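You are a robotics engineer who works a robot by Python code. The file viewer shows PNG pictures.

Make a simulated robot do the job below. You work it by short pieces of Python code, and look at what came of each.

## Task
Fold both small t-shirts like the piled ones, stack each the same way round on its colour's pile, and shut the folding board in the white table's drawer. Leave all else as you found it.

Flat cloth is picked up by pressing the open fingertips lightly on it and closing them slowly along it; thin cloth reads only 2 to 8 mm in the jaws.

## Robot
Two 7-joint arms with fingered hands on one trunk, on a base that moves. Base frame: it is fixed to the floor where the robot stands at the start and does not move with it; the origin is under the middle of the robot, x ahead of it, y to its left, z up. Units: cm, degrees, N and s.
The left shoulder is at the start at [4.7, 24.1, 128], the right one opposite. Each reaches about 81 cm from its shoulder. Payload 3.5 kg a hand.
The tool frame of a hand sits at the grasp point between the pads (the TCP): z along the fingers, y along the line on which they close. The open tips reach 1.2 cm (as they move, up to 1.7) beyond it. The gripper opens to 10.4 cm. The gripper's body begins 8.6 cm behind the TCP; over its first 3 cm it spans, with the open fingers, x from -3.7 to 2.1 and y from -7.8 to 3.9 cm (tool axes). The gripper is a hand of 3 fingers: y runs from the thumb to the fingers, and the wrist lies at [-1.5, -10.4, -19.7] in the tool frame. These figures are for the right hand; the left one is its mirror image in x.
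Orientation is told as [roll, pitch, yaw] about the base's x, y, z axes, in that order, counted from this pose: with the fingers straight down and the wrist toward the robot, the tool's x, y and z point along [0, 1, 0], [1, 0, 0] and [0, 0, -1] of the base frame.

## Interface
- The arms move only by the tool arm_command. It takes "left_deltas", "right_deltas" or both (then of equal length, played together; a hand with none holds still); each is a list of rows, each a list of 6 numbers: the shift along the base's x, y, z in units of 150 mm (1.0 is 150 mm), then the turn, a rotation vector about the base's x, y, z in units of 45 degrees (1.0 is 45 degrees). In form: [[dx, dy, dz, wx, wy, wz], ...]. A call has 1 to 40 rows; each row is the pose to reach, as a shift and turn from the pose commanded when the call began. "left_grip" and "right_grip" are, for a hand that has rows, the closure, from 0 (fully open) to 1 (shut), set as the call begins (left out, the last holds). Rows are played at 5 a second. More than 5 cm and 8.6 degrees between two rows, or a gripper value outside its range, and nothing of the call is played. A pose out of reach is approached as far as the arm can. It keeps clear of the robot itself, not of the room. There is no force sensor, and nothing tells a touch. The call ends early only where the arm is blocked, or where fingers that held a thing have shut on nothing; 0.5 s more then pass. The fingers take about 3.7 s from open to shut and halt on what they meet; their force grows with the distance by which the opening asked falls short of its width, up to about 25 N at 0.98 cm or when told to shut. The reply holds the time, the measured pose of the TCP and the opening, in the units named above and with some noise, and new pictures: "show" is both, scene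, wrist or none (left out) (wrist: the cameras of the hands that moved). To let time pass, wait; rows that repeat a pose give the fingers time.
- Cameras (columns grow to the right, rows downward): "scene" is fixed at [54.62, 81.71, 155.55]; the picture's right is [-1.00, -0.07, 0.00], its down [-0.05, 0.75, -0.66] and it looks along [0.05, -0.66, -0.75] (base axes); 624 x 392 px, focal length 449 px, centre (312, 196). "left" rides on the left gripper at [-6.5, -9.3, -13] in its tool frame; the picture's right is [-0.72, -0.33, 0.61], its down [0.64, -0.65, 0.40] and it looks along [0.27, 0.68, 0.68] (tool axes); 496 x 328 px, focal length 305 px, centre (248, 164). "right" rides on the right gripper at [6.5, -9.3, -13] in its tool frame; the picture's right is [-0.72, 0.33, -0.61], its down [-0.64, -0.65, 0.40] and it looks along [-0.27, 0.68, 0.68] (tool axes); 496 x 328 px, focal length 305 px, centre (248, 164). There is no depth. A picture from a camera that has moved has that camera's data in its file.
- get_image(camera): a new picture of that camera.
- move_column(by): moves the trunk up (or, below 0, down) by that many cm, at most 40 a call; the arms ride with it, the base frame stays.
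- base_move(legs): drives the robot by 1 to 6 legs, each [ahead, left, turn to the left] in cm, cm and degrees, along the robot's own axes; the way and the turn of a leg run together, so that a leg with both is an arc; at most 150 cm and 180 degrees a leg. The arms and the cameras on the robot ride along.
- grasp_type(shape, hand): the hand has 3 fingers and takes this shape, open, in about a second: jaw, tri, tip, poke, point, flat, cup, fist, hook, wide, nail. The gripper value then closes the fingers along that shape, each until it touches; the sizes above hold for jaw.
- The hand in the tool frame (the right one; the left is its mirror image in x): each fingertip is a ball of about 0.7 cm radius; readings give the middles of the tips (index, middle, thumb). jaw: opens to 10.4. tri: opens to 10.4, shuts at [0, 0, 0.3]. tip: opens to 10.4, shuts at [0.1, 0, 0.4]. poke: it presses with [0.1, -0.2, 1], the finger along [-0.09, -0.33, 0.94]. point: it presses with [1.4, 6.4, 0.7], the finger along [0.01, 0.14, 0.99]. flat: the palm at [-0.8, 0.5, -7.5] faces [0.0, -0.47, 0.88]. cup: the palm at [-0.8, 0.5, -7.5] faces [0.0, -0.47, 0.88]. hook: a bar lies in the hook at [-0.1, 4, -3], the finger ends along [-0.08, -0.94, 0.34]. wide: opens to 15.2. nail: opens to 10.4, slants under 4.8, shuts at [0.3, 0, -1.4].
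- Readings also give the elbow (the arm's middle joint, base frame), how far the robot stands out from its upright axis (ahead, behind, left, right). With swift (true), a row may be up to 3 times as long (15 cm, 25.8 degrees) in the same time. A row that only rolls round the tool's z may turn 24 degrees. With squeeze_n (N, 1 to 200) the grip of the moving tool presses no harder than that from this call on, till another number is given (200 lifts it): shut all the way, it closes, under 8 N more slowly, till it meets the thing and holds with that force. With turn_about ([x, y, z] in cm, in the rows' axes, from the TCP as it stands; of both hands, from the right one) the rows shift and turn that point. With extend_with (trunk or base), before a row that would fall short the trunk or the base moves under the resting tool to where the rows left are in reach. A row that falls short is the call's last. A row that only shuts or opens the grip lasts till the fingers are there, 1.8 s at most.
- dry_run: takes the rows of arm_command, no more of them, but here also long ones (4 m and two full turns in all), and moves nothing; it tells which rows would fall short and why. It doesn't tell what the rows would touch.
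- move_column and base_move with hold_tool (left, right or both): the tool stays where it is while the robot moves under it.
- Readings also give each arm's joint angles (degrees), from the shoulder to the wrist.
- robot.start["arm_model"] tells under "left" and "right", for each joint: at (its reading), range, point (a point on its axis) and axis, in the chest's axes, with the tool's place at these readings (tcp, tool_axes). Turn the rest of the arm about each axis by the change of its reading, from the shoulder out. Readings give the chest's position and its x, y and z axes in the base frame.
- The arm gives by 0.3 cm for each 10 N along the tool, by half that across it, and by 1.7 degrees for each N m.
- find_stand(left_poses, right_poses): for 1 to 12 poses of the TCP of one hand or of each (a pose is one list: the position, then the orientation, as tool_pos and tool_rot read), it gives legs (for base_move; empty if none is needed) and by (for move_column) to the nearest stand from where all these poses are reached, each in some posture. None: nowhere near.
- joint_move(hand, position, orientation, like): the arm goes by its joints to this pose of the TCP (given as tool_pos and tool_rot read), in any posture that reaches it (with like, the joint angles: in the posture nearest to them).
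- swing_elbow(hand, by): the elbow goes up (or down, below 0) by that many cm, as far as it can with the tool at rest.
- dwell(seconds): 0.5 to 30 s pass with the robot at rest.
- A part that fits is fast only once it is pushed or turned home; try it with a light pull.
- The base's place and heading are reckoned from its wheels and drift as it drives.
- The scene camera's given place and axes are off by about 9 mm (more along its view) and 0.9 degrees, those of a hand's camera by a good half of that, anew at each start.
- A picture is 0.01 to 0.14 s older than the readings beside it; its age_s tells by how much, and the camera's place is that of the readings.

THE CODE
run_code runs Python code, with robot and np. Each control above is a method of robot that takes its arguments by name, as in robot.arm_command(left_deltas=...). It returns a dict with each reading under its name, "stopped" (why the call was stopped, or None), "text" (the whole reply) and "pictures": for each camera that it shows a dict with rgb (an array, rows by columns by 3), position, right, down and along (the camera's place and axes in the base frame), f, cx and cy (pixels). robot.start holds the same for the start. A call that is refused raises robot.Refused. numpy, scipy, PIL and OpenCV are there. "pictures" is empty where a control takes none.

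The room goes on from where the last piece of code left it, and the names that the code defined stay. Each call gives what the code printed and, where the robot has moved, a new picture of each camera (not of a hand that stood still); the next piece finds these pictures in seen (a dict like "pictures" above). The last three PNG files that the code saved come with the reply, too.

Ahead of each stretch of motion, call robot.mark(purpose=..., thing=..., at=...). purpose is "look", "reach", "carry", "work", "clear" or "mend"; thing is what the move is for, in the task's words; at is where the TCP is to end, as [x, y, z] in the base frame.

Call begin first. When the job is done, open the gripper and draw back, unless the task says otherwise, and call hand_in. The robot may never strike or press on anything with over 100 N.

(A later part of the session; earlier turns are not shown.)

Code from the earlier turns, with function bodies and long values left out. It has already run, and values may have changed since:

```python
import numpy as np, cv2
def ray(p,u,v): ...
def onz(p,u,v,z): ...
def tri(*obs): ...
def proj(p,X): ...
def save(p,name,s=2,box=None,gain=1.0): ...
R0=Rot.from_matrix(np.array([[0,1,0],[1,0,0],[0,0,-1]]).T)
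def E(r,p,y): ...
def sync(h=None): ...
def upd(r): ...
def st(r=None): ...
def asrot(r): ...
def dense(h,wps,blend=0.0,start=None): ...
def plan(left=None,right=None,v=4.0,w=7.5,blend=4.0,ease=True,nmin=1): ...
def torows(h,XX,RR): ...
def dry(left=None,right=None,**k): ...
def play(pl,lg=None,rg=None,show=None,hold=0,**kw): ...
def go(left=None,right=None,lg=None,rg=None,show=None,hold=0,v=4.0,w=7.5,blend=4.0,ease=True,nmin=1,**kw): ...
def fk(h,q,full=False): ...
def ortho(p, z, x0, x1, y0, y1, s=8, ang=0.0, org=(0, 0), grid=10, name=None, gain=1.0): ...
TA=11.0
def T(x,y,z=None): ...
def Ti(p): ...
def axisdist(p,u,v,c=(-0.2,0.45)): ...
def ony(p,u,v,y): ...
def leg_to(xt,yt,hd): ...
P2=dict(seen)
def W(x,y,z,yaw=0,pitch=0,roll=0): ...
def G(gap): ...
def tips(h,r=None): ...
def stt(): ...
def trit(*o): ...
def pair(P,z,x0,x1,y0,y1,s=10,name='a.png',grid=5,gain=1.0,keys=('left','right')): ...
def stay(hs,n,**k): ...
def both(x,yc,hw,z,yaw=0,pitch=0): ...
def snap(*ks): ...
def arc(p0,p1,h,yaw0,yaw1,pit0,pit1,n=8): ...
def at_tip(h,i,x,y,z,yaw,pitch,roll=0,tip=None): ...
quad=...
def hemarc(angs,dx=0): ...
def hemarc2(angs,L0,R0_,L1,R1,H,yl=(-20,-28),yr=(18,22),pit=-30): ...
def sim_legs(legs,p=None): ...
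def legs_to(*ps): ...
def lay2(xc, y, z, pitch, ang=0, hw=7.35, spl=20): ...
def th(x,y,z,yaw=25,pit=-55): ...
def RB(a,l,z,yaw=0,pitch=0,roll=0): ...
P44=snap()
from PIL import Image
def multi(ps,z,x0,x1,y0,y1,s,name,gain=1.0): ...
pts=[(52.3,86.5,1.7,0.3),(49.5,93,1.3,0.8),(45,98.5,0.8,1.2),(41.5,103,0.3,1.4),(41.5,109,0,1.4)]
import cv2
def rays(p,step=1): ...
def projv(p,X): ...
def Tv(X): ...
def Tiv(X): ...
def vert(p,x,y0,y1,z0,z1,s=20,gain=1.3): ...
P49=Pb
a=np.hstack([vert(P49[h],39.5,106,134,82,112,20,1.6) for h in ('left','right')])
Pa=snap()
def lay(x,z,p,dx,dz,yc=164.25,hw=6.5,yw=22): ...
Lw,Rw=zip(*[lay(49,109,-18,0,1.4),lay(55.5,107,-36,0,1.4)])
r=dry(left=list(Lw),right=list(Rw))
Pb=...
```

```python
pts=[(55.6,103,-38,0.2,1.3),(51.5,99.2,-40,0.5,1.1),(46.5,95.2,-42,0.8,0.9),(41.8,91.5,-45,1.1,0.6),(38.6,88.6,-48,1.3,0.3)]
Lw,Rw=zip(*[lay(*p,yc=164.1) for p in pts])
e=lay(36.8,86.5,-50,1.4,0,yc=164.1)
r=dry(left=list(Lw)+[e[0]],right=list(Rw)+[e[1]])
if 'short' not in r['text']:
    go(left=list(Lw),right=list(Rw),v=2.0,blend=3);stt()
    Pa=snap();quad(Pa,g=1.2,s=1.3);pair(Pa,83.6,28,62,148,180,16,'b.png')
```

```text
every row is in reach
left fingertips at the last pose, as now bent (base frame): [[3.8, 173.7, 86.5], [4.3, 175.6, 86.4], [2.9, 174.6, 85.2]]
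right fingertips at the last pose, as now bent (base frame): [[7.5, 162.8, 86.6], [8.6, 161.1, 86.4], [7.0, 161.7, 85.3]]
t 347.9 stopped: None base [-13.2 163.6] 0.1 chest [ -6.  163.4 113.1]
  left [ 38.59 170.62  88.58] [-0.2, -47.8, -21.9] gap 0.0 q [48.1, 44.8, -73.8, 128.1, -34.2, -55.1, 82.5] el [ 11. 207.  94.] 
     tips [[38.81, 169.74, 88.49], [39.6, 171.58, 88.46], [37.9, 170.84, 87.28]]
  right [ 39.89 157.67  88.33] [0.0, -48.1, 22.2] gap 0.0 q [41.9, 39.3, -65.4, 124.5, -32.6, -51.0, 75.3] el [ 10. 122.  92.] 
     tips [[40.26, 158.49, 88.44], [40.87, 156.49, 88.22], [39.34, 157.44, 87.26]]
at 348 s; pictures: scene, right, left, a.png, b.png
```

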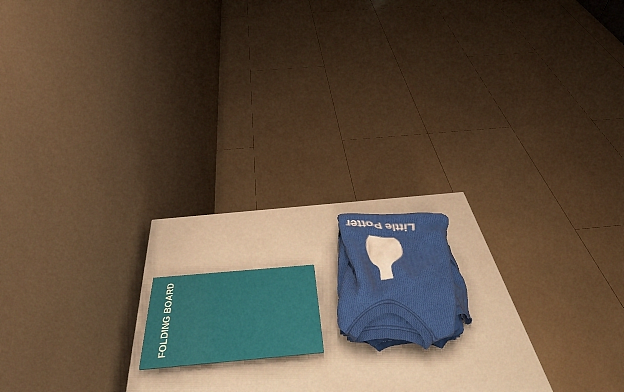

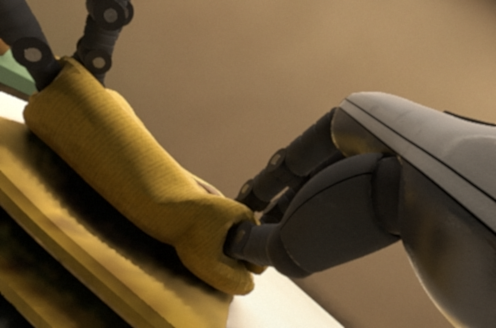

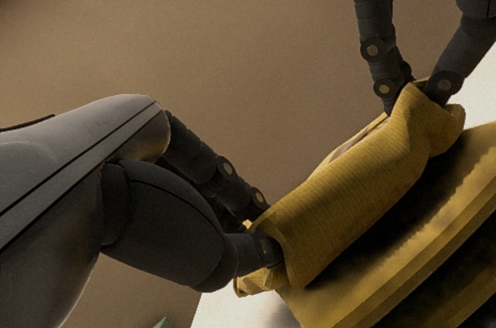

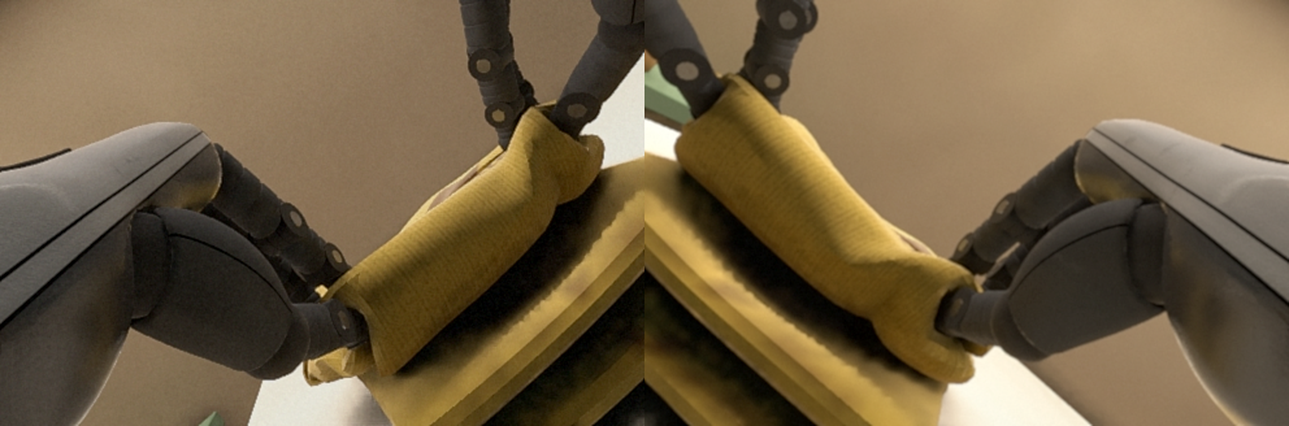

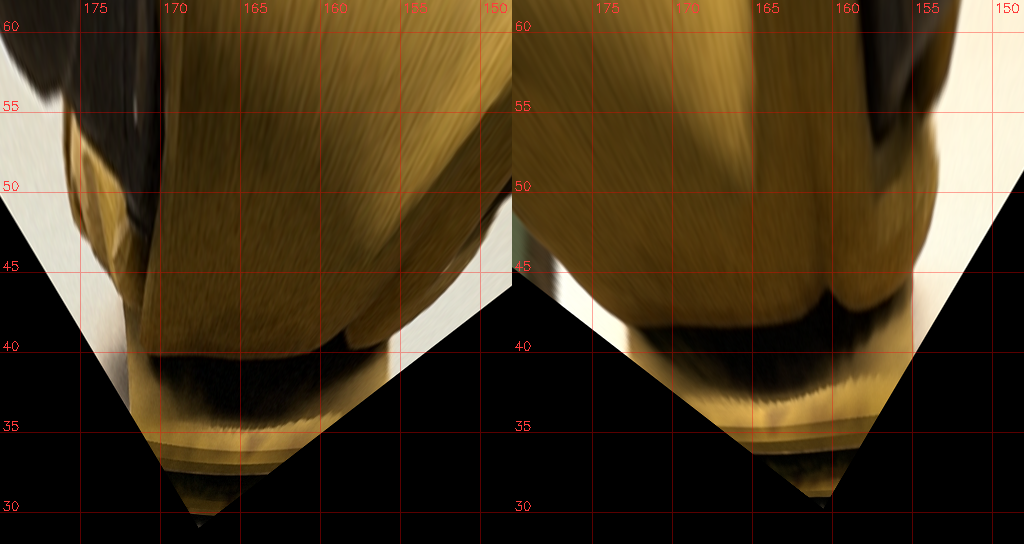

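```python
save(Pa['left'],'a.png',9,box=(215,230,335,328),gain=1.5);save(Pa['right'],'b.png',9,box=(0,60,100,170),gain=1.3)
print(Ti(Pa['left']['position']),Ti(Pa['right']['position']))
for z in (82,83,84,85): print(z,[Ti(onz(Pa['left'],u,v,z)).round(1) for u,v in ((235,282),(238,295),(270,292))])
```

```text
[ 21.33741902 170.46046741  90.33      ] [ 22.78499776 157.7303686   90.06      ]
82 [array([ 61.8, 177.1,  82. ]), array([ 55.7, 176.7,  82. ]), array([ 48.8, 173.2,  82. ])]
83 [array([ 56.9, 176.3,  83. ]), array([ 51.6, 176. ,  83. ]), array([ 45.5, 172.9,  83. ])]
84 [array([ 52.1, 175.5,  84. ]), array([ 47.5, 175.2,  84. ]), array([ 42.2, 172.6,  84. ])]
85 [array([ 47.2, 174.7,  85. ]), array([ 43.3, 174.5,  85. ]), array([ 38.9, 172.2,  85. ])]
at 348 s; pictures: a.png, b.png
```

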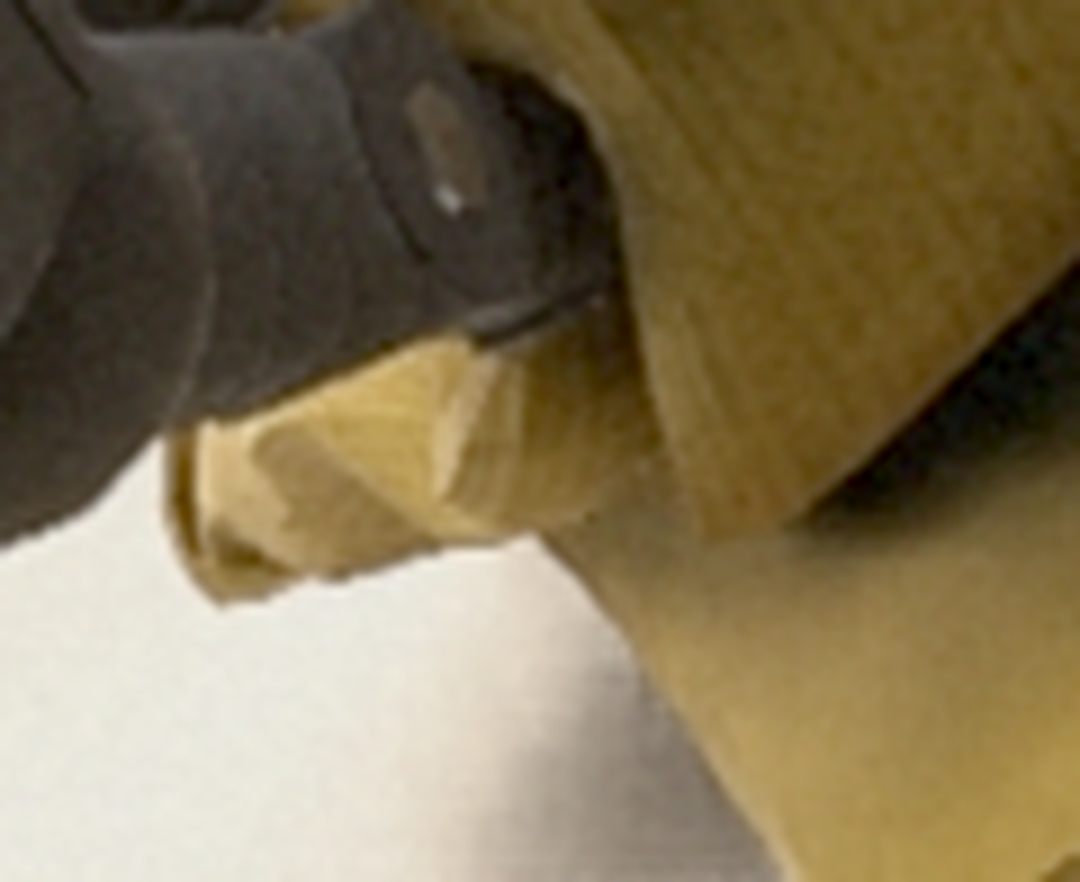

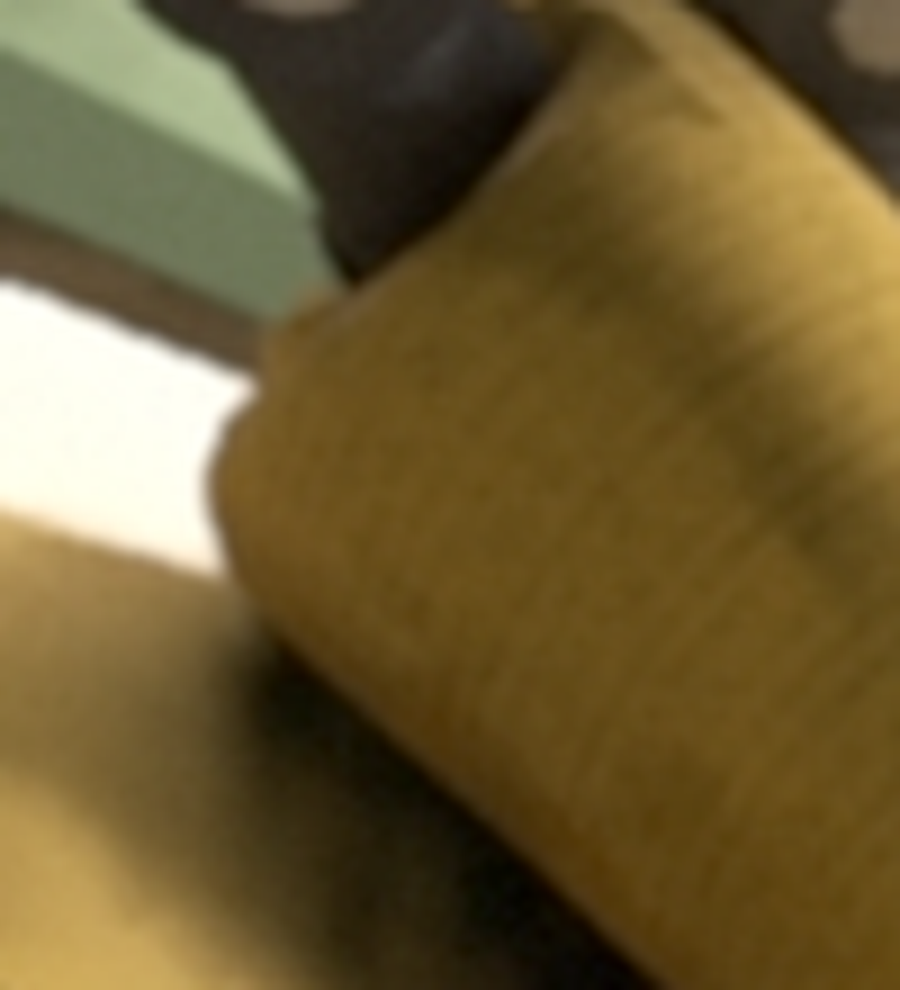

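```python
e=lay(36.6,86.5,-50,1.4,0,yc=163.9)
c=lay(32.4,86.9,-50,1.4,0,yc=163.9,hw=7.6);d=lay(32.8,92,-30,1.0,0,yc=163.9,hw=9);f=lay(42,101,8,0,0,yc=163.9,hw=12.5)
r=dry(left=[e[0],c[0],d[0],f[0]],right=[e[1],c[1],d[1],f[1]])
if 'short' not in r['text']:
    go(left=[e[0]],right=[e[1]],v=1.4)
    robot.mark(purpose='clear',thing='yellow t-shirt',at=list(f[0][0]))
    stay(['left','right'],1,lg=G(2.4),rg=G(2.4))
    go(left=[c[0],d[0],f[0]],right=[c[1],d[1],f[1]],v=[1.5,3,4,4],w=8,blend=2);stt()
    P50=snap();pair(P50,85.5,28,62,148,182,17,'a.png')
```

```text
left hand would fall short: row 5, 6 (row 5: joint 4 at its end (1 is at the shoulder); short by 0.9 cm and 3.0 degrees; another posture of the arm reaches the last pose; with extend_with the robot looks for a place from which the rows are in reach)
left fingertips at the last pose, as now bent (base frame): [[7.6, 180.4, 100.5], [8.0, 182.4, 100.5], [6.1, 181.4, 100.9]]
right fingertips at the last pose, as now bent (base frame): [[12.3, 157.4, 100.5], [13.2, 155.6, 100.5], [11.2, 156.0, 100.8]]
at 352 s; pictures: scene
```

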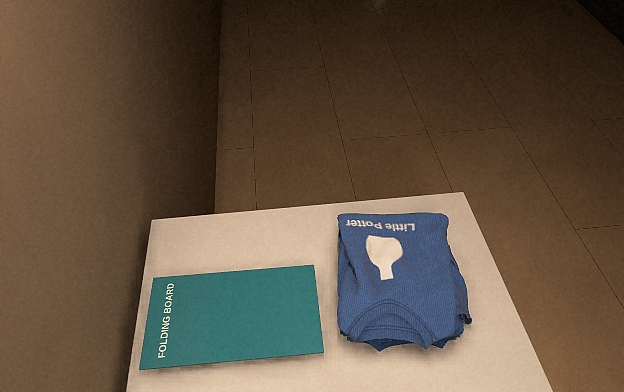

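```python
c=lay(32.8,86.9,-43,1.2,0,yc=163.9,hw=7.7);d=lay(33.6,92,-22,0.6,0,yc=163.9,hw=9.3);f=lay(42,101,8,0,0,yc=163.9,hw=12.5)
r=dry(left=[e[0],c[0],d[0],f[0]],right=[e[1],c[1],d[1],f[1]])
if 'short' not in r['text']:
    go(left=[e[0]],right=[e[1]],v=1.4)
    robot.mark(purpose='clear',thing='yellow t-shirt',at=list(f[0][0]))
    stay(['left','right'],1,lg=G(2.4),rg=G(2.4))
    go(left=[c[0],d[0],f[0]],right=[c[1],d[1],f[1]],v=[1.5,3,4,4],w=8,blend=2);stt()
    P50=snap();pair(P50,85.5,28,62,148,182,17,'a.png')
```

```text
every row is in reach
left fingertips at the last pose, as now bent (base frame): [[7.6, 180.4, 100.5], [8.0, 182.4, 100.5], [6.1, 181.4, 100.9]]
right fingertips at the last pose, as now bent (base frame): [[12.3, 157.4, 100.5], [13.2, 155.6, 100.5], [11.2, 156.0, 100.8]]
t 360.7 stopped: None base [-13.2 163.6] 0.1 chest [ -6.1 163.4 113.2]
  left [ 41.88 176.4  101.05] [-0.1, 8.0, -22.0] gap 2.32 q [92.9, 34.2, -61.0, 101.6, 68.5, -92.9, 38.3] el [ 22. 202. 110.] 
     tips [[43.31, 175.16, 100.43], [43.99, 176.73, 100.41], [39.98, 177.22, 101.09]]
  right [ 41.83 151.48 101.05] [0.2, 7.9, 21.9] gap 2.52 q [86.8, 29.3, -52.3, 101.3, 62.4, -99.3, 36.6] el [ 23. 127. 108.] 
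     tips [[43.29, 152.72, 100.4], [43.92, 151.17, 100.37], [39.96, 150.67, 101.03]]
at 361 s; pictures: scene, right, left, a.png
```

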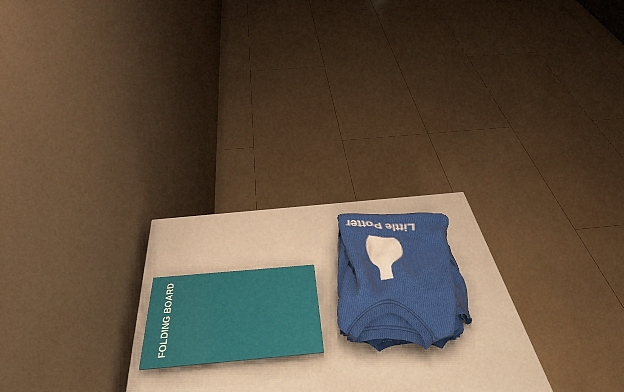

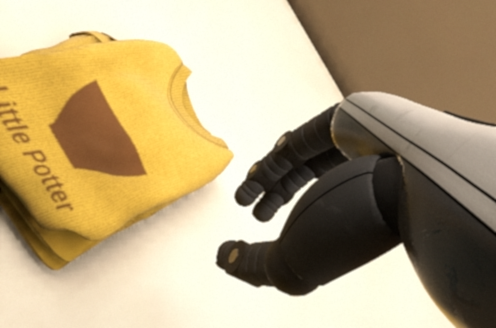

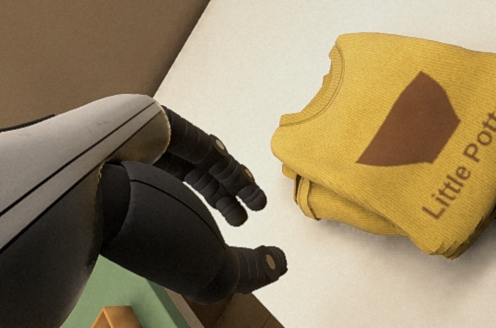

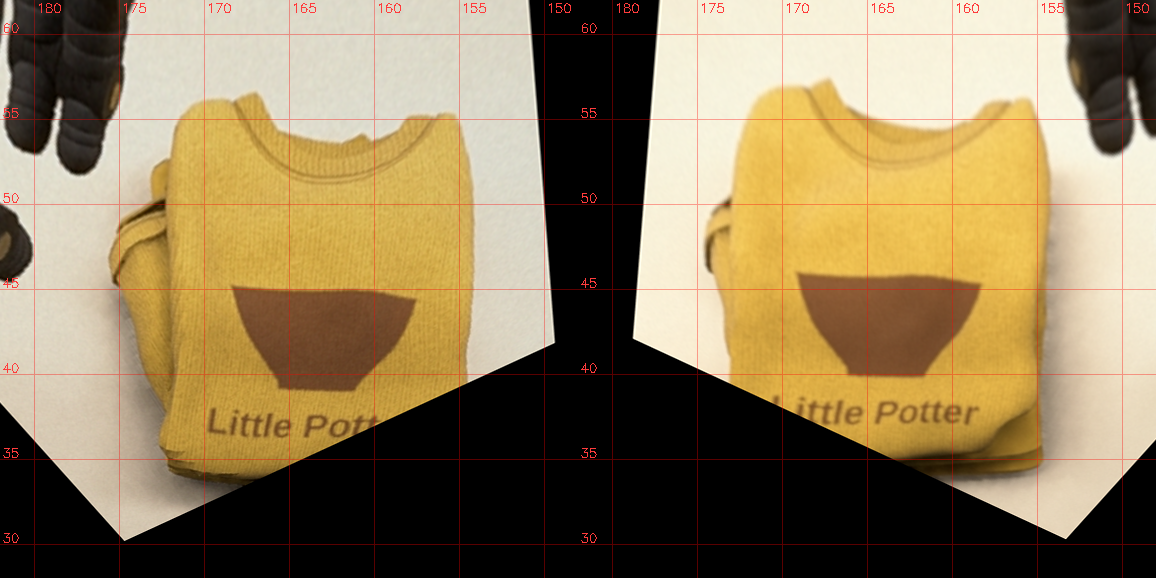

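```python
save(P50['left'],'a.png',7,box=(262,130,432,265),gain=1.2);save(P50['right'],'b.png',10,box=(50,15,150,75))
print(Ti(P50['left']['position']),Ti(P50['right']['position']))
print('bowl',trit((P50['left'],355,163),(P50['right'],96,80)),trit((P50['left'],421,71),(P50['right'],146,174)),trit((P50['left'],432,162),(P50['right'],50,126)))
```

```text
[ 32.476409   173.10360989 115.12      ] [ 32.56998068 154.71795939 115.21      ]
bowl (array([ 45.1 , 168.55,  86.59]), [0.33, 0.33]) (array([ 44.21, 158.15,  86.91]), [0.39, 0.39]) (array([ 39.39, 165.66,  86.39]), [0.36, 0.36])
at 361 s; pictures: a.png, b.png
```

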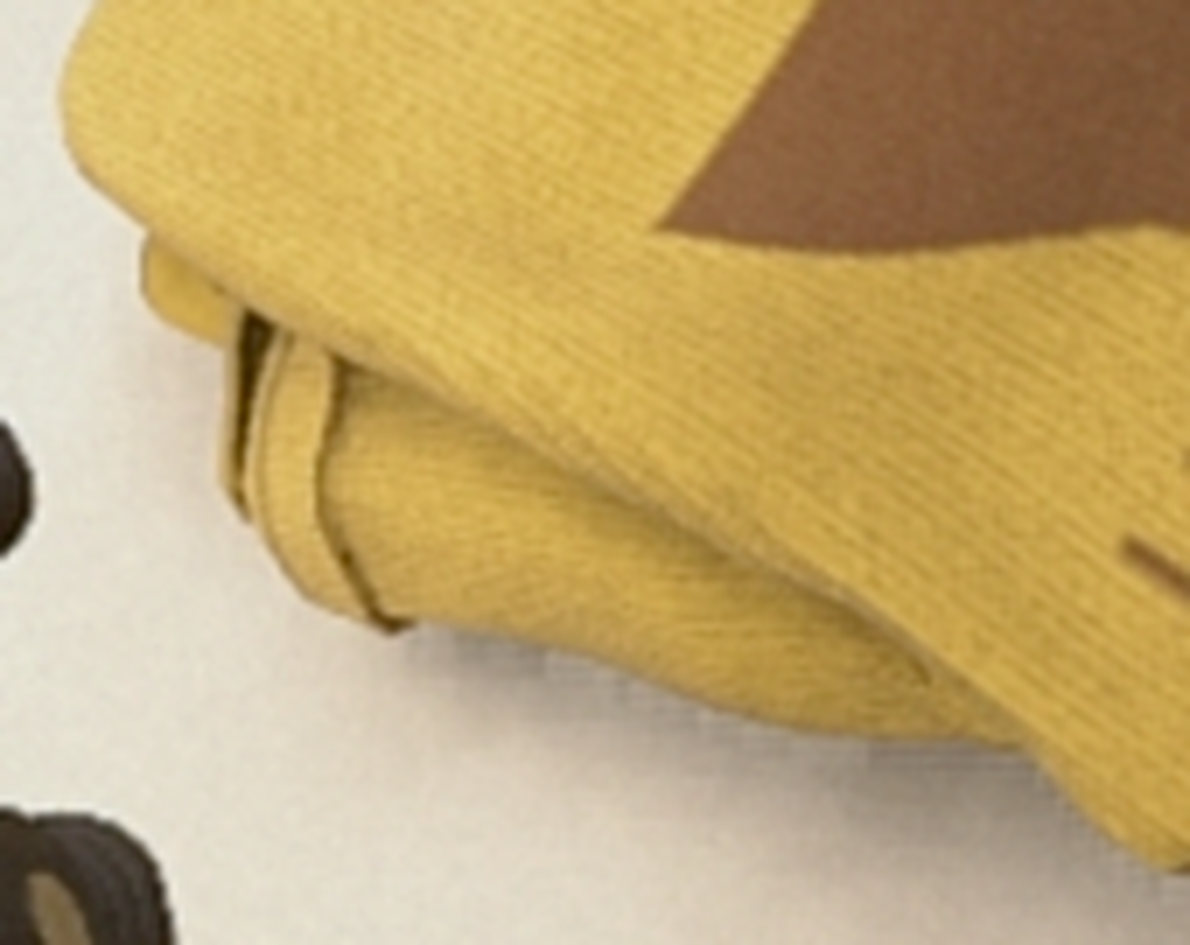

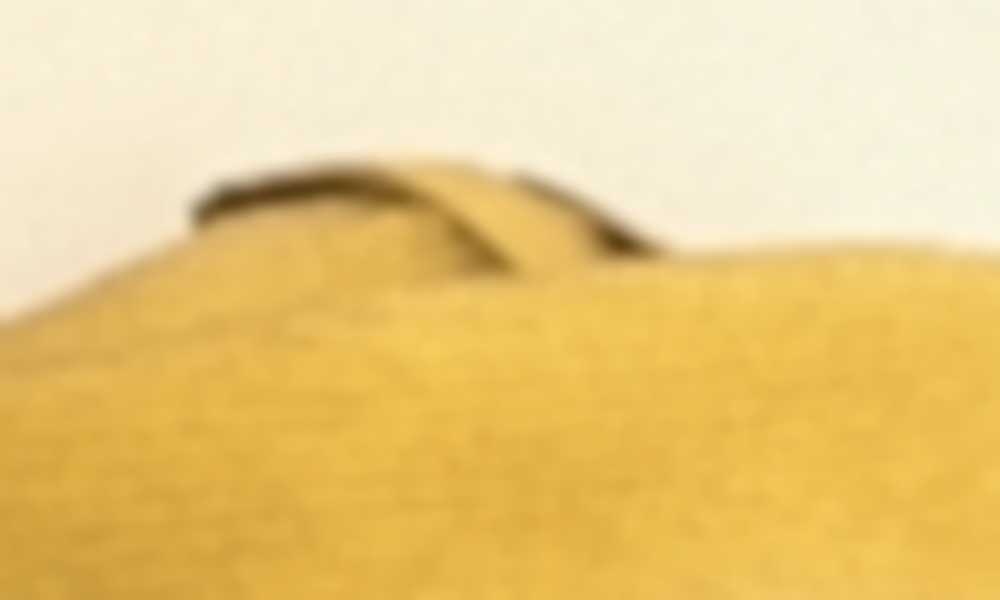

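```python
l_,r_=P50['left'],P50['right']
print(trit((l_,317.7,220),(r_,69.5,36.5)));print(trit((l_,303.4,194.3),(r_,95,35)));print(trit((l_,296,204),(r_,102,33)))
print('neck',trit((l_,285,114),(r_,191,72)),trit((l_,336,37),(r_,228,147)))
pair(P50,84.2,32,60,162,180,28,'a.png')
```

```text
(array([ 46.57, 175.45,  83.55]), [0.27, 0.27])
(array([ 48.32, 173.83,  85.7 ]), [0.08, 0.08])
(array([ 50.03, 175.29,  83.51]), [0.41, 0.41])
neck (array([ 55.96, 166.73,  86.43]), [0.38, 0.38]) (array([ 54.31, 156.6 ,  87.42]), [0.18, 0.18])
at 361 s; pictures: a.png
```

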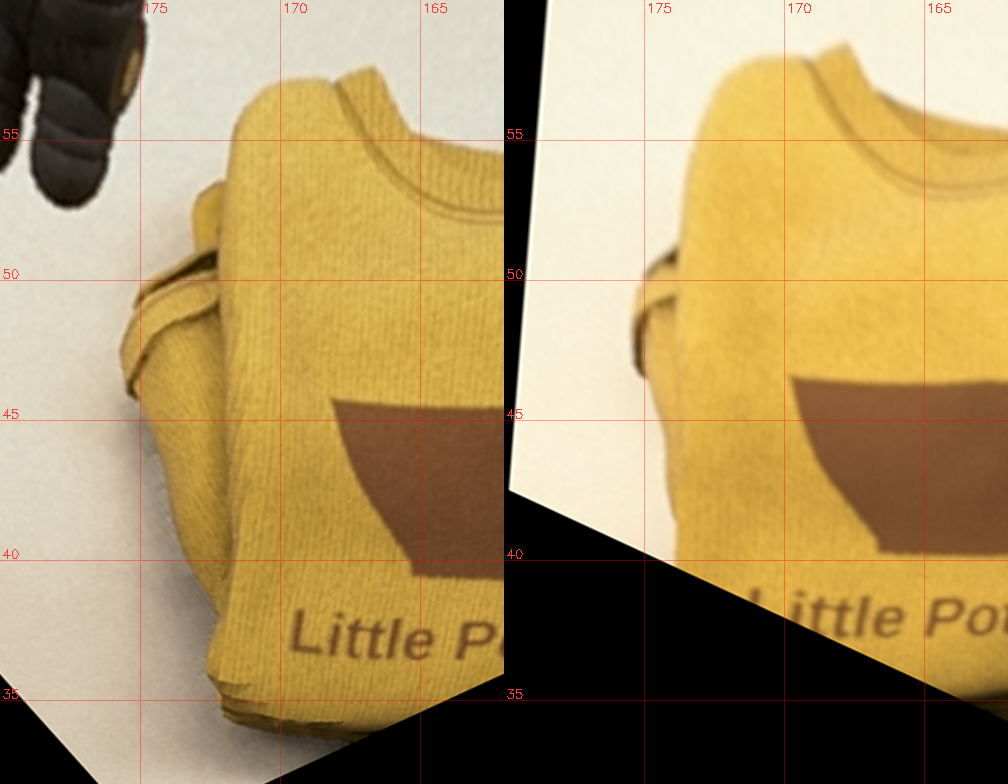

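```python
save(P2['left'],'a.png',3,box=(120,90,400,328));save(P44['right'],'b.png',4,box=(300,0,496,140));save(P50['left'],'c.png',3,box=(20,230,260,328))
print(Ti(P2['left']['position']),Ti(P44['right']['position']))
```

```text
[ 44.93183268 118.73815651 123.86      ] [ 38.48726142 127.45804764 114.38      ]
at 361 s; pictures: a.png, b.png, c.png
```

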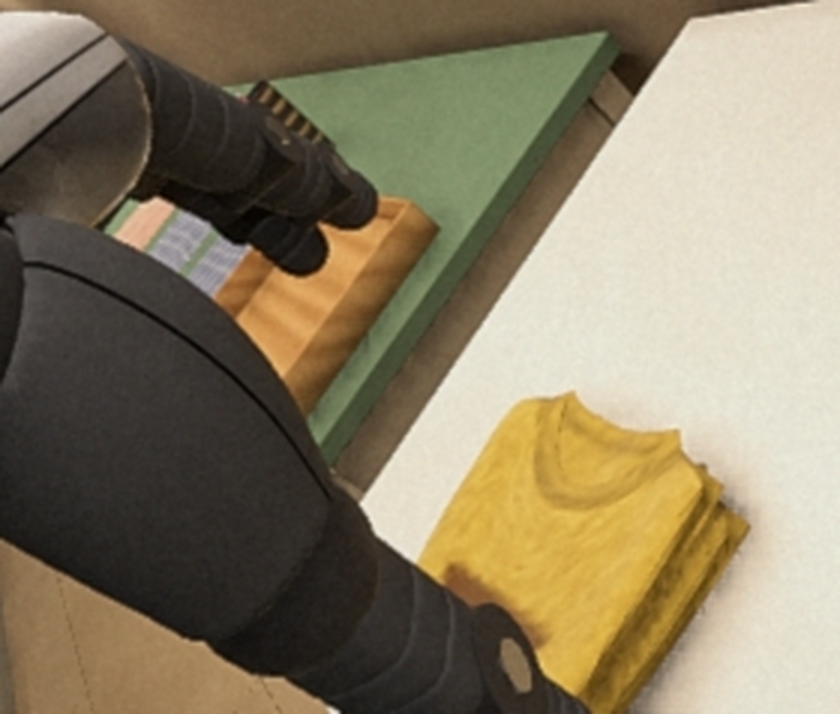

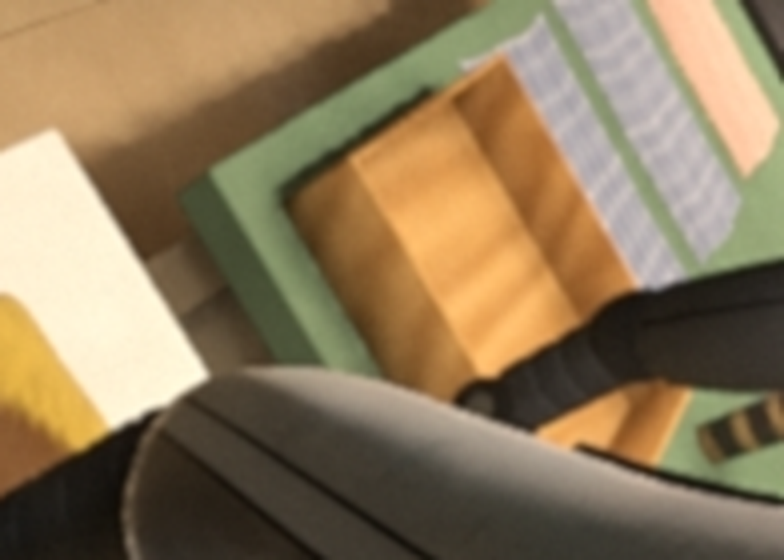

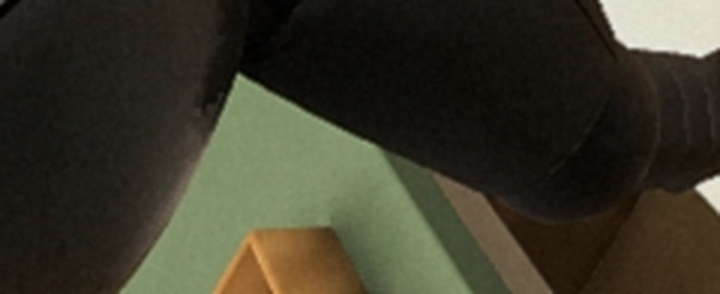

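```python
print('box top',trit((P2['left'],120+408/3,90+200/3),(P50['left'],20+252/3,230+230/3)))
print('box foot',trit((P2['left'],120+439/3,90+230/3),(P50['left'],20+330/3,230+227/3)))
tp=[0,-3.3,0.3]
def th(x,y,z,yaw=-62,pit=-45): return at_tip('left',2,x,y,z,yaw,pit,0,tp)
Lw=[W(44,179,94,-50,-25),th(47.3,178,86),th(47.5,177,84.7)];Lp=[th(47.5,174,84.9),th(47.5,171,85.0)]
Rw=[W(47,154,95,35,4),W(50.5,157.8,90,40,0),W(50.5,157.8,85.8,40,0)]
r=dry(left=Lw+Lp);r=dry(right=Rw)
for w_ in Lw+Lp: print(Ti(w_[0]).round(1),Ti(w_[0]+(w_[1]*R0).as_matrix()@np.array([1.5,-10.4,-19.7])).round(1))
```

```text
box top (array([ 68.85, 205.6 ,  83.97]), [0.02, 0.02])
box foot (array([ 68.77, 205.66,  78.96]), [0.17, 0.17])
every row is in reach
left fingertips at the last pose, as now bent (base frame): [[15.8, 173.6, 88.6], [17.1, 174.7, 88.6], [14.5, 176.2, 85.9]]
every row is in reach
right fingertips at the last pose, as now bent (base frame): [[20.1, 166.4, 85.4], [21.4, 165.3, 85.4], [18.1, 163.0, 85.5]]
[ 44. 179.  94.] [ 33.7 193.6 107.5]
[ 48.3 176.1  88.5] [ 39.6 195.6  95.1]
[ 48.5 175.1  87.2] [ 39.8 194.6  93.8]
[ 48.5 172.1  87.4] [ 39.8 191.6  94. ]
[ 48.5 169.1  87.5] [ 39.8 188.6  94.1]
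at 361 s; pictures: scene
```

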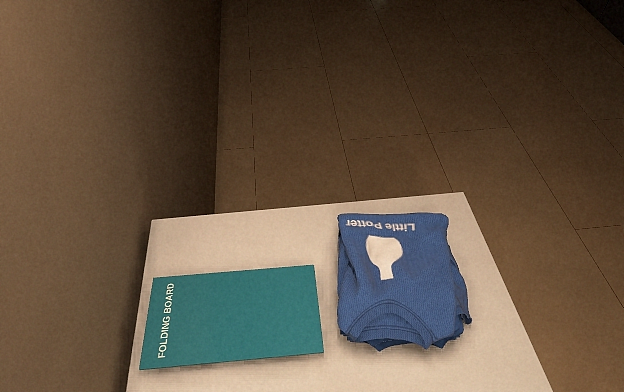

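```python
def th(x,y,z,yaw=-68,pit=-52): return at_tip('left',2,x,y,z,yaw,pit,0,tp)
Lw=[W(45,179,94,-50,-27),th(47.3,178.5,86.3),th(47.5,177,84.6)];Lp=[th(47.5,174,84.8),th(47.5,171,84.9)]
Rw=[W(47,154,95,35,4),W(50.5,157.8,90,40,0),W(50.5,157.8,85.8,40,0)]
r=dry(left=Lw+Lp)
if 'short' not in r['text']:
    robot.mark(purpose='mend',thing='yellow t-shirt',at=list(Lp[-1][0]))
    go(left=Lw,right=Rw,lg=G(5),v=[4,4,3,1.3],w=8,blend=2.5);stt()
    Pa=snap();quad(Pa,g=1.2,s=1.3)
```

```text
every row is in reach
left fingertips at the last pose, as now bent (base frame): [[15.2, 173.8, 88.9], [16.6, 174.8, 88.9], [14.3, 176.2, 85.9]]
t 364.0 stopped: None base [-13.2 163.6] 0.1 chest [ -6.1 163.4 113.1]
  left [ 48.05 175.29  87.39] [-0.1, -52.1, -68.0] gap 4.8 q [47.3, 29.9, -30.8, 69.7, 127.7, -54.0, -86.6] el [ 14. 201.  92.] 
     tips [[48.33, 173.02, 89.65], [49.89, 173.65, 89.7], [47.38, 176.97, 84.66]]
  right [ 50.43 157.86  86.08] [0.0, -0.3, 39.9] gap 2.24 q [74.8, 19.6, -59.3, 76.7, 55.7, -65.8, 7.4] el [ 23. 132. 101.] 
     tips [[51.49, 159.53, 85.69], [52.57, 158.26, 85.67], [48.91, 156.53, 85.77]]
at 364 s; pictures: scene, right, left, a.png
```

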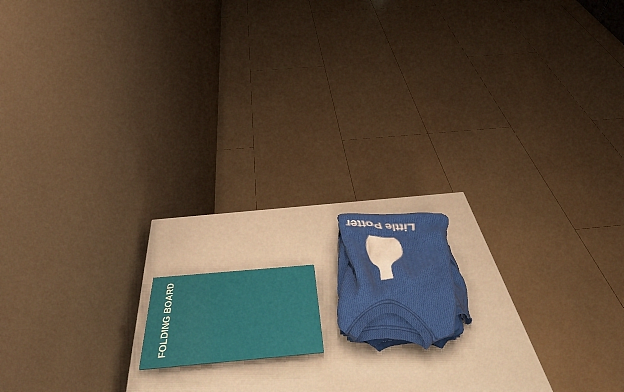

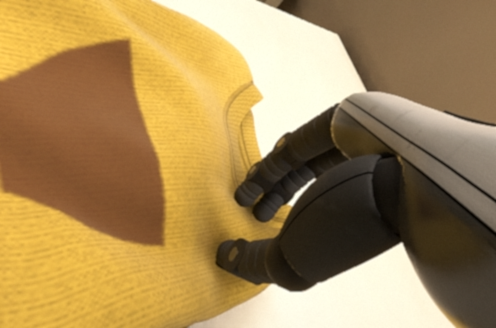

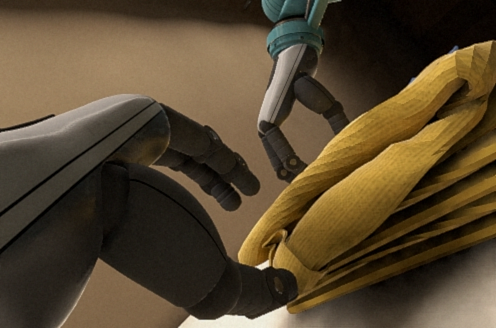

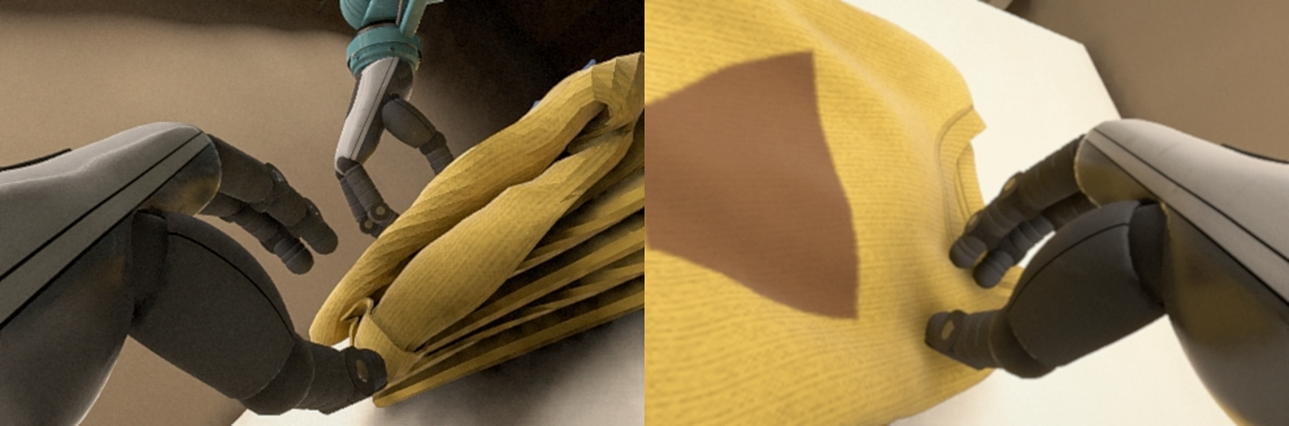

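```python
def verty(p,y,x0,x1,z0,z1,s=30,gain=1.4,sign=-1):
    xs=np.arange(x1,x0,-1/s) if sign<0 else np.arange(x0,x1,1/s);zs=np.arange(z1,z0,-1/s);X,Z=np.meshgrid(xs,zs)
    u,v,d=projv(p,Tv(np.stack([X,np.full_like(X,y),Z],-1)))
    im=cv2.remap(p['rgb'],u.astype('f4'),v.astype('f4'),cv2.INTER_CUBIC);im=np.clip(im*gain,0,255).astype('u1').copy()
    for x in range(int(np.ceil(x0/5))*5,int(x1),5): c=int(((x1-x) if sign<0 else (x-x0))*s);cv2.line(im,(c,0),(c,im.shape[0]),(255,0,0),1);cv2.putText(im,str(x),(c+2,14),0,.45,(255,0,0),1)
    for z in range(int(np.ceil(z0/2))*2,int(z1),2): c=int((z1-z)*s);cv2.line(im,(0,c),(im.shape[1],c),(255,0,0),1);cv2.putText(im,str(z),(2,c-2),0,.45,(255,0,0),1)
    return im
Image.fromarray(verty(Pa['left'],172.4,32,60,78,91,40)).save('a.png');print(Ti(Pa['left']['position']))
```

```text
[ 35.95370453 187.58619654  87.93      ]
at 364 s; pictures: a.png
```

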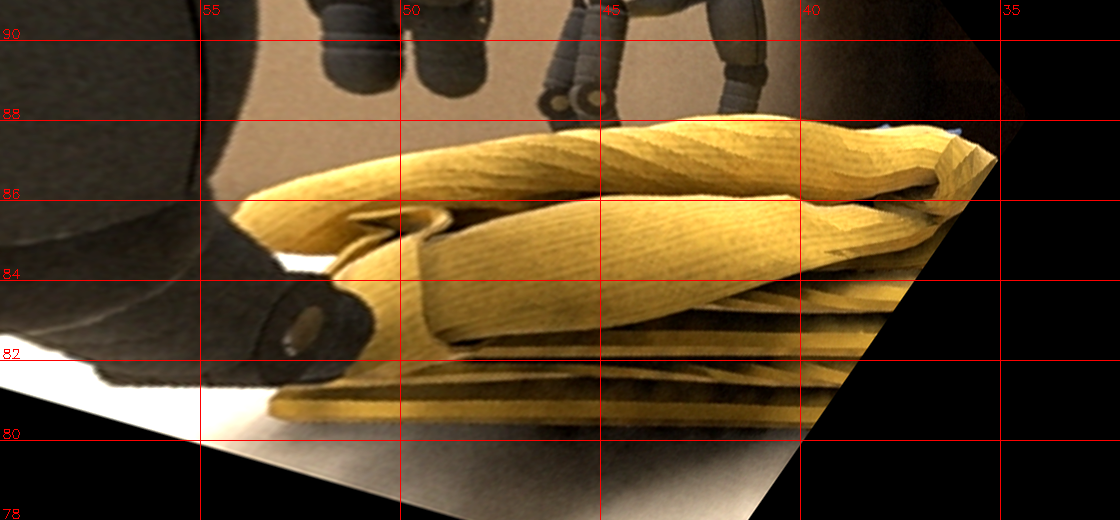

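```python
Lp=[th(47.2,176.0,84.3),th(47,174.3,84.7),th(47,173,85.05),th(47,170.6,85.1)]
go(left=Lp,v=1.0,blend=0.8);stt()
Pa=snap()
go(left=[th(47,173,85.3),th(46.5,176.5,85.8)],v=1.5,blend=1);stt()
Pb=snap();quad(Pa,Pb,g=1.2,s=1.3)
Image.fromarray(verty(Pb['left'],172.4,32,60,78,91,40)).save('b.png')
```

```text
t 366.5 stopped: None base [-13.2 163.6] 0.1 chest [ -6.  163.5 113.1]
  left [ 47.6  169.21  88.  ] [0.1, -51.7, -68.0] gap 4.96 q [48.1, 26.7, -36.2, 75.4, 123.7, -44.8, -82.0] el [ 14. 200.  92.] 
     tips [[47.89, 166.92, 90.24], [49.45, 167.55, 90.29], [46.93, 170.9, 85.29]]
  right [ 50.45 157.76  86.03] [-0.1, -0.1, 39.9] gap 2.68 q [74.8, 19.7, -59.4, 76.6, 55.7, -66.0, 7.3] el [ 23. 132. 101.] 
     tips [[51.62, 159.52, 85.56], [52.74, 158.06, 85.7], [48.9, 156.3, 85.66]]
t 368.3 stopped: None base [-13.2 163.6] 0.1 chest [ -6.  163.4 113.1]
  left [ 47.03 174.82  88.6 ] [-0.1, -52.1, -67.9] gap 4.92 q [46.4, 32.5, -32.3, 75.6, 128.3, -50.6, -83.8] el [ 13. 202.  93.] 
     tips [[47.32, 172.55, 90.86], [48.87, 173.18, 90.91], [46.36, 176.49, 85.87]]
  right [ 50.46 157.73  86.05] [-0.1, -0.1, 40.0] gap 2.44 q [74.9, 19.7, -59.4, 76.6, 55.7, -66.0, 7.2] el [ 23. 132. 101.] 
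     tips [[51.52, 159.49, 85.63], [52.75, 158.03, 85.72], [48.99, 156.49, 85.78]]
at 369 s; pictures: scene, left, a.png, b.png
```

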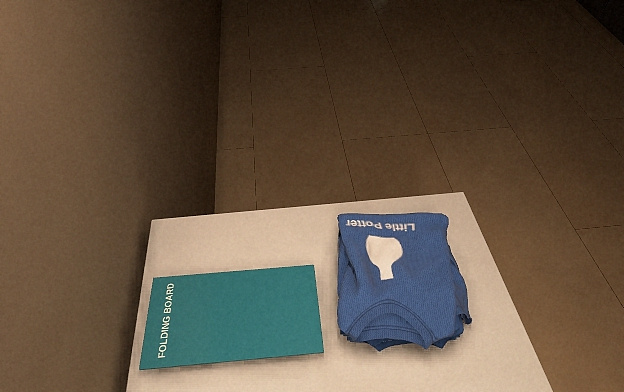

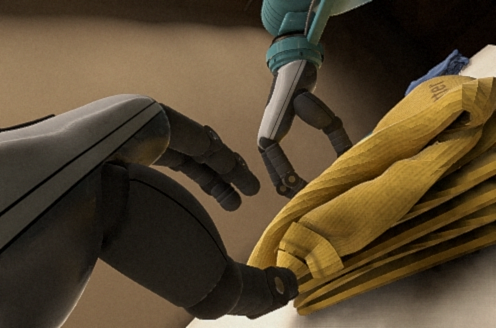

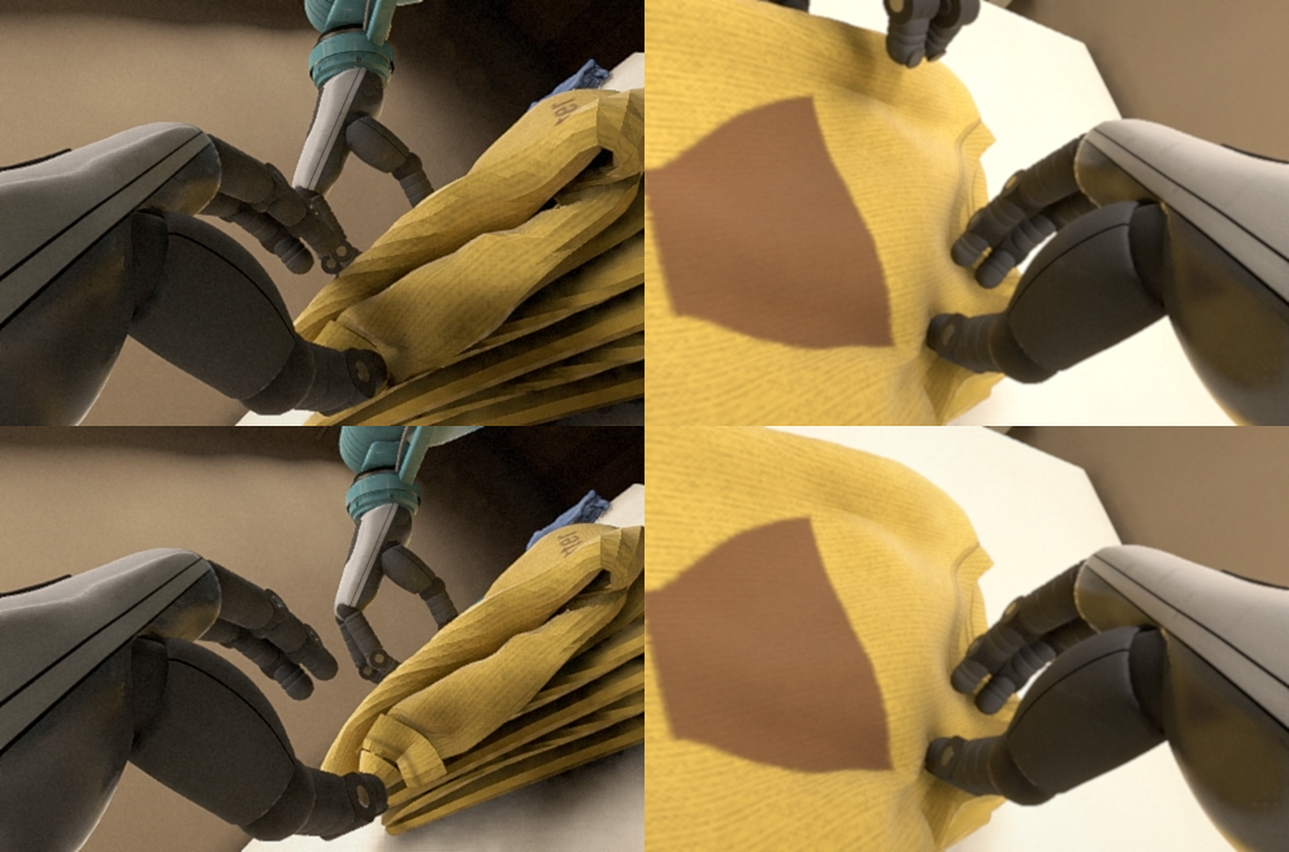

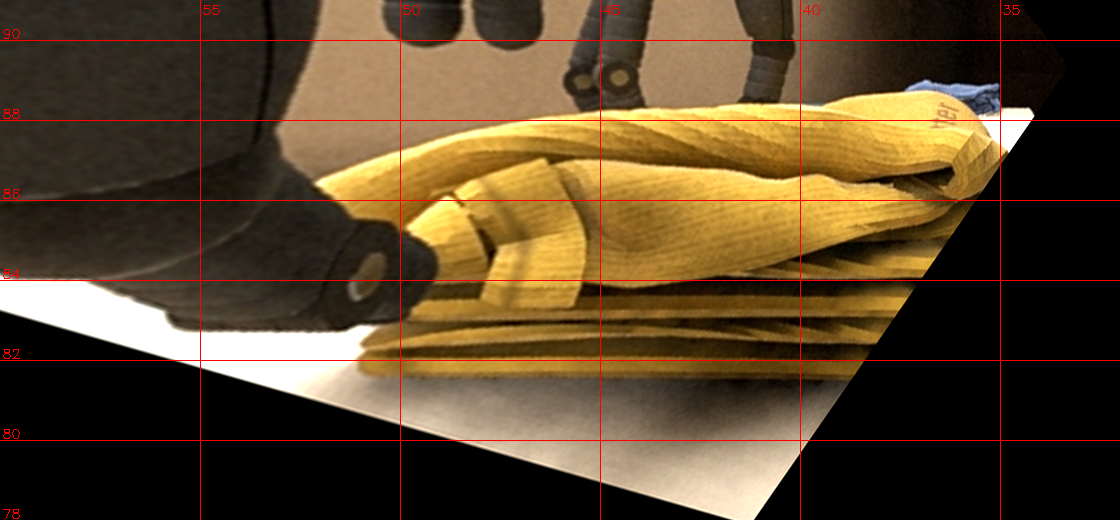

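```python
Lw=[W(45,178,93,-52,-30),W(43,176.5,99,-25,6)];Rw=[W(50,157,91,38,0),W(43,149.5,99,25,6)]
r=dry(left=Lw,right=Rw)
if 'short' not in r['text']:
    go(left=Lw,right=Rw,v=[2.5,4,4],w=8,blend=2.5,lg=G(2.4));stt()
    P51=snap();pair(P51,85,28,62,146,180,17,'a.png')
```

```text
every row is in reach
left fingertips at the last pose, as now bent (base frame): [[11.3, 180.1, 98.3], [11.8, 181.8, 98.3], [5.2, 182.2, 99.0]]
right fingertips at the last pose, as now bent (base frame): [[14.7, 156.5, 98.4], [15.7, 155.2, 98.4], [11.9, 153.8, 98.9]]
t 374.6 stopped: None base [-13.2 163.6] 0.1 chest [ -6.  163.4 113.1]
  left [ 42.92 176.49  99.1 ] [0.3, 6.0, -24.9] gap 2.24 q [93.6, 36.7, -66.2, 101.6, 68.7, -85.2, 35.7] el [ 22. 203. 110.] 
     tips [[44.31, 175.24, 98.55], [45.04, 176.81, 98.48], [41.07, 177.31, 99.01]]
  right [ 42.89 149.53  99.02] [0.0, 5.9, 25.1] gap 2.56 q [83.1, 33.2, -51.4, 102.1, 61.8, -94.0, 30.4] el [ 22. 125. 106.] 
     tips [[44.31, 150.94, 98.4], [45.04, 149.29, 98.45], [41.14, 148.71, 98.95]]
at 375 s; pictures: scene, right, left, a.png
```

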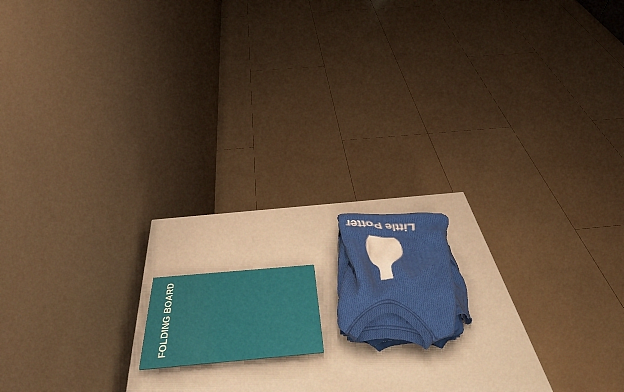

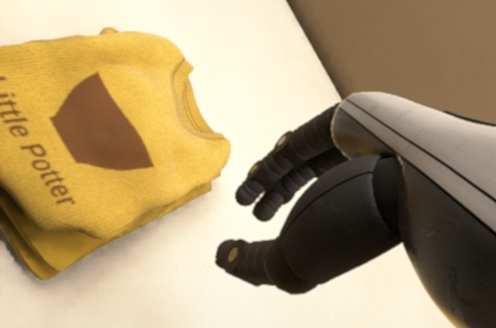

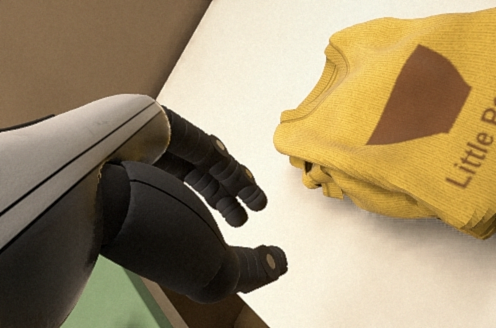

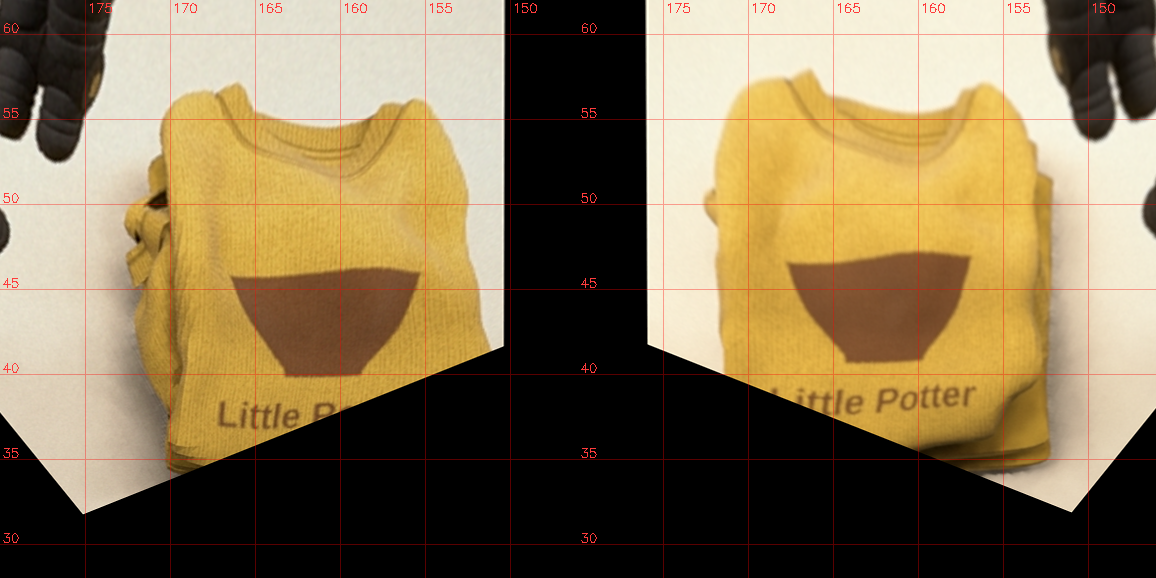

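```python
Lw=[W(46,176,92,-10,0,-10),W(47,175,87,3,0,-16),W(47,174.0,85.0,3,0,-16)]
Rw=[W(45,148,92,10,0,10),W(45.4,149.3,86,-4,0,16),W(45.4,149.8,82.3,-4,0,16)]
Rp=[W(45.4,153.7,82.3,-4,0,16)]
r=dry(left=Lw,right=Rw);r2=dry(right=Rw+Rp)
if 'short' not in r['text']+r2['text']:
    robot.mark(purpose='mend',thing='yellow pile',at=list(Rp[-1][0]))
    go(left=Lw,right=Rw,rg=G(7),v=[4,3,1.8],w=8,blend=2.5);stt()
    Pa=snap();quad(Pa,g=1.2,s=1.3)
```

```text
every row is in reach
left fingertips at the last pose, as now bent (base frame): [[14.8, 179.5, 84.8], [14.5, 181.1, 84.3], [10.9, 179.2, 84.7]]
right fingertips at the last pose, as now bent (base frame): [[17.7, 156.6, 82.1], [17.9, 155.0, 81.6], [13.9, 155.5, 82.0]]
every row is in reach
right fingertips at the last pose, as now bent (base frame): [[16.9, 160.4, 82.1], [17.1, 158.8, 81.6], [13.1, 159.4, 82.0]]
t 376.9 stopped: None base [-13.2 163.6] 0.1 chest [ -6.  163.4 113.1]
  left [ 46.95 173.97  85.  ] [-15.9, -0.1, 3.0] gap 2.24 q [72.8, 35.1, -68.8, 99.6, 40.4, -67.8, 70.8] el [ 20. 203. 101.] 
     tips [[48.81, 173.44, 84.81], [48.73, 175.08, 84.26], [44.95, 173.74, 84.72]]
  right [ 45.33 149.82  82.31] [16.0, -0.1, -4.0] gap 6.8 q [56.5, 35.6, -52.4, 103.4, 33.4, -71.1, 62.2] el [ 15. 124.  96.] 
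     tips [[49.52, 150.27, 82.13], [49.42, 148.66, 81.65], [41.1, 150.23, 82.0]]
at 377 s; pictures: scene, right, left, a.png
```

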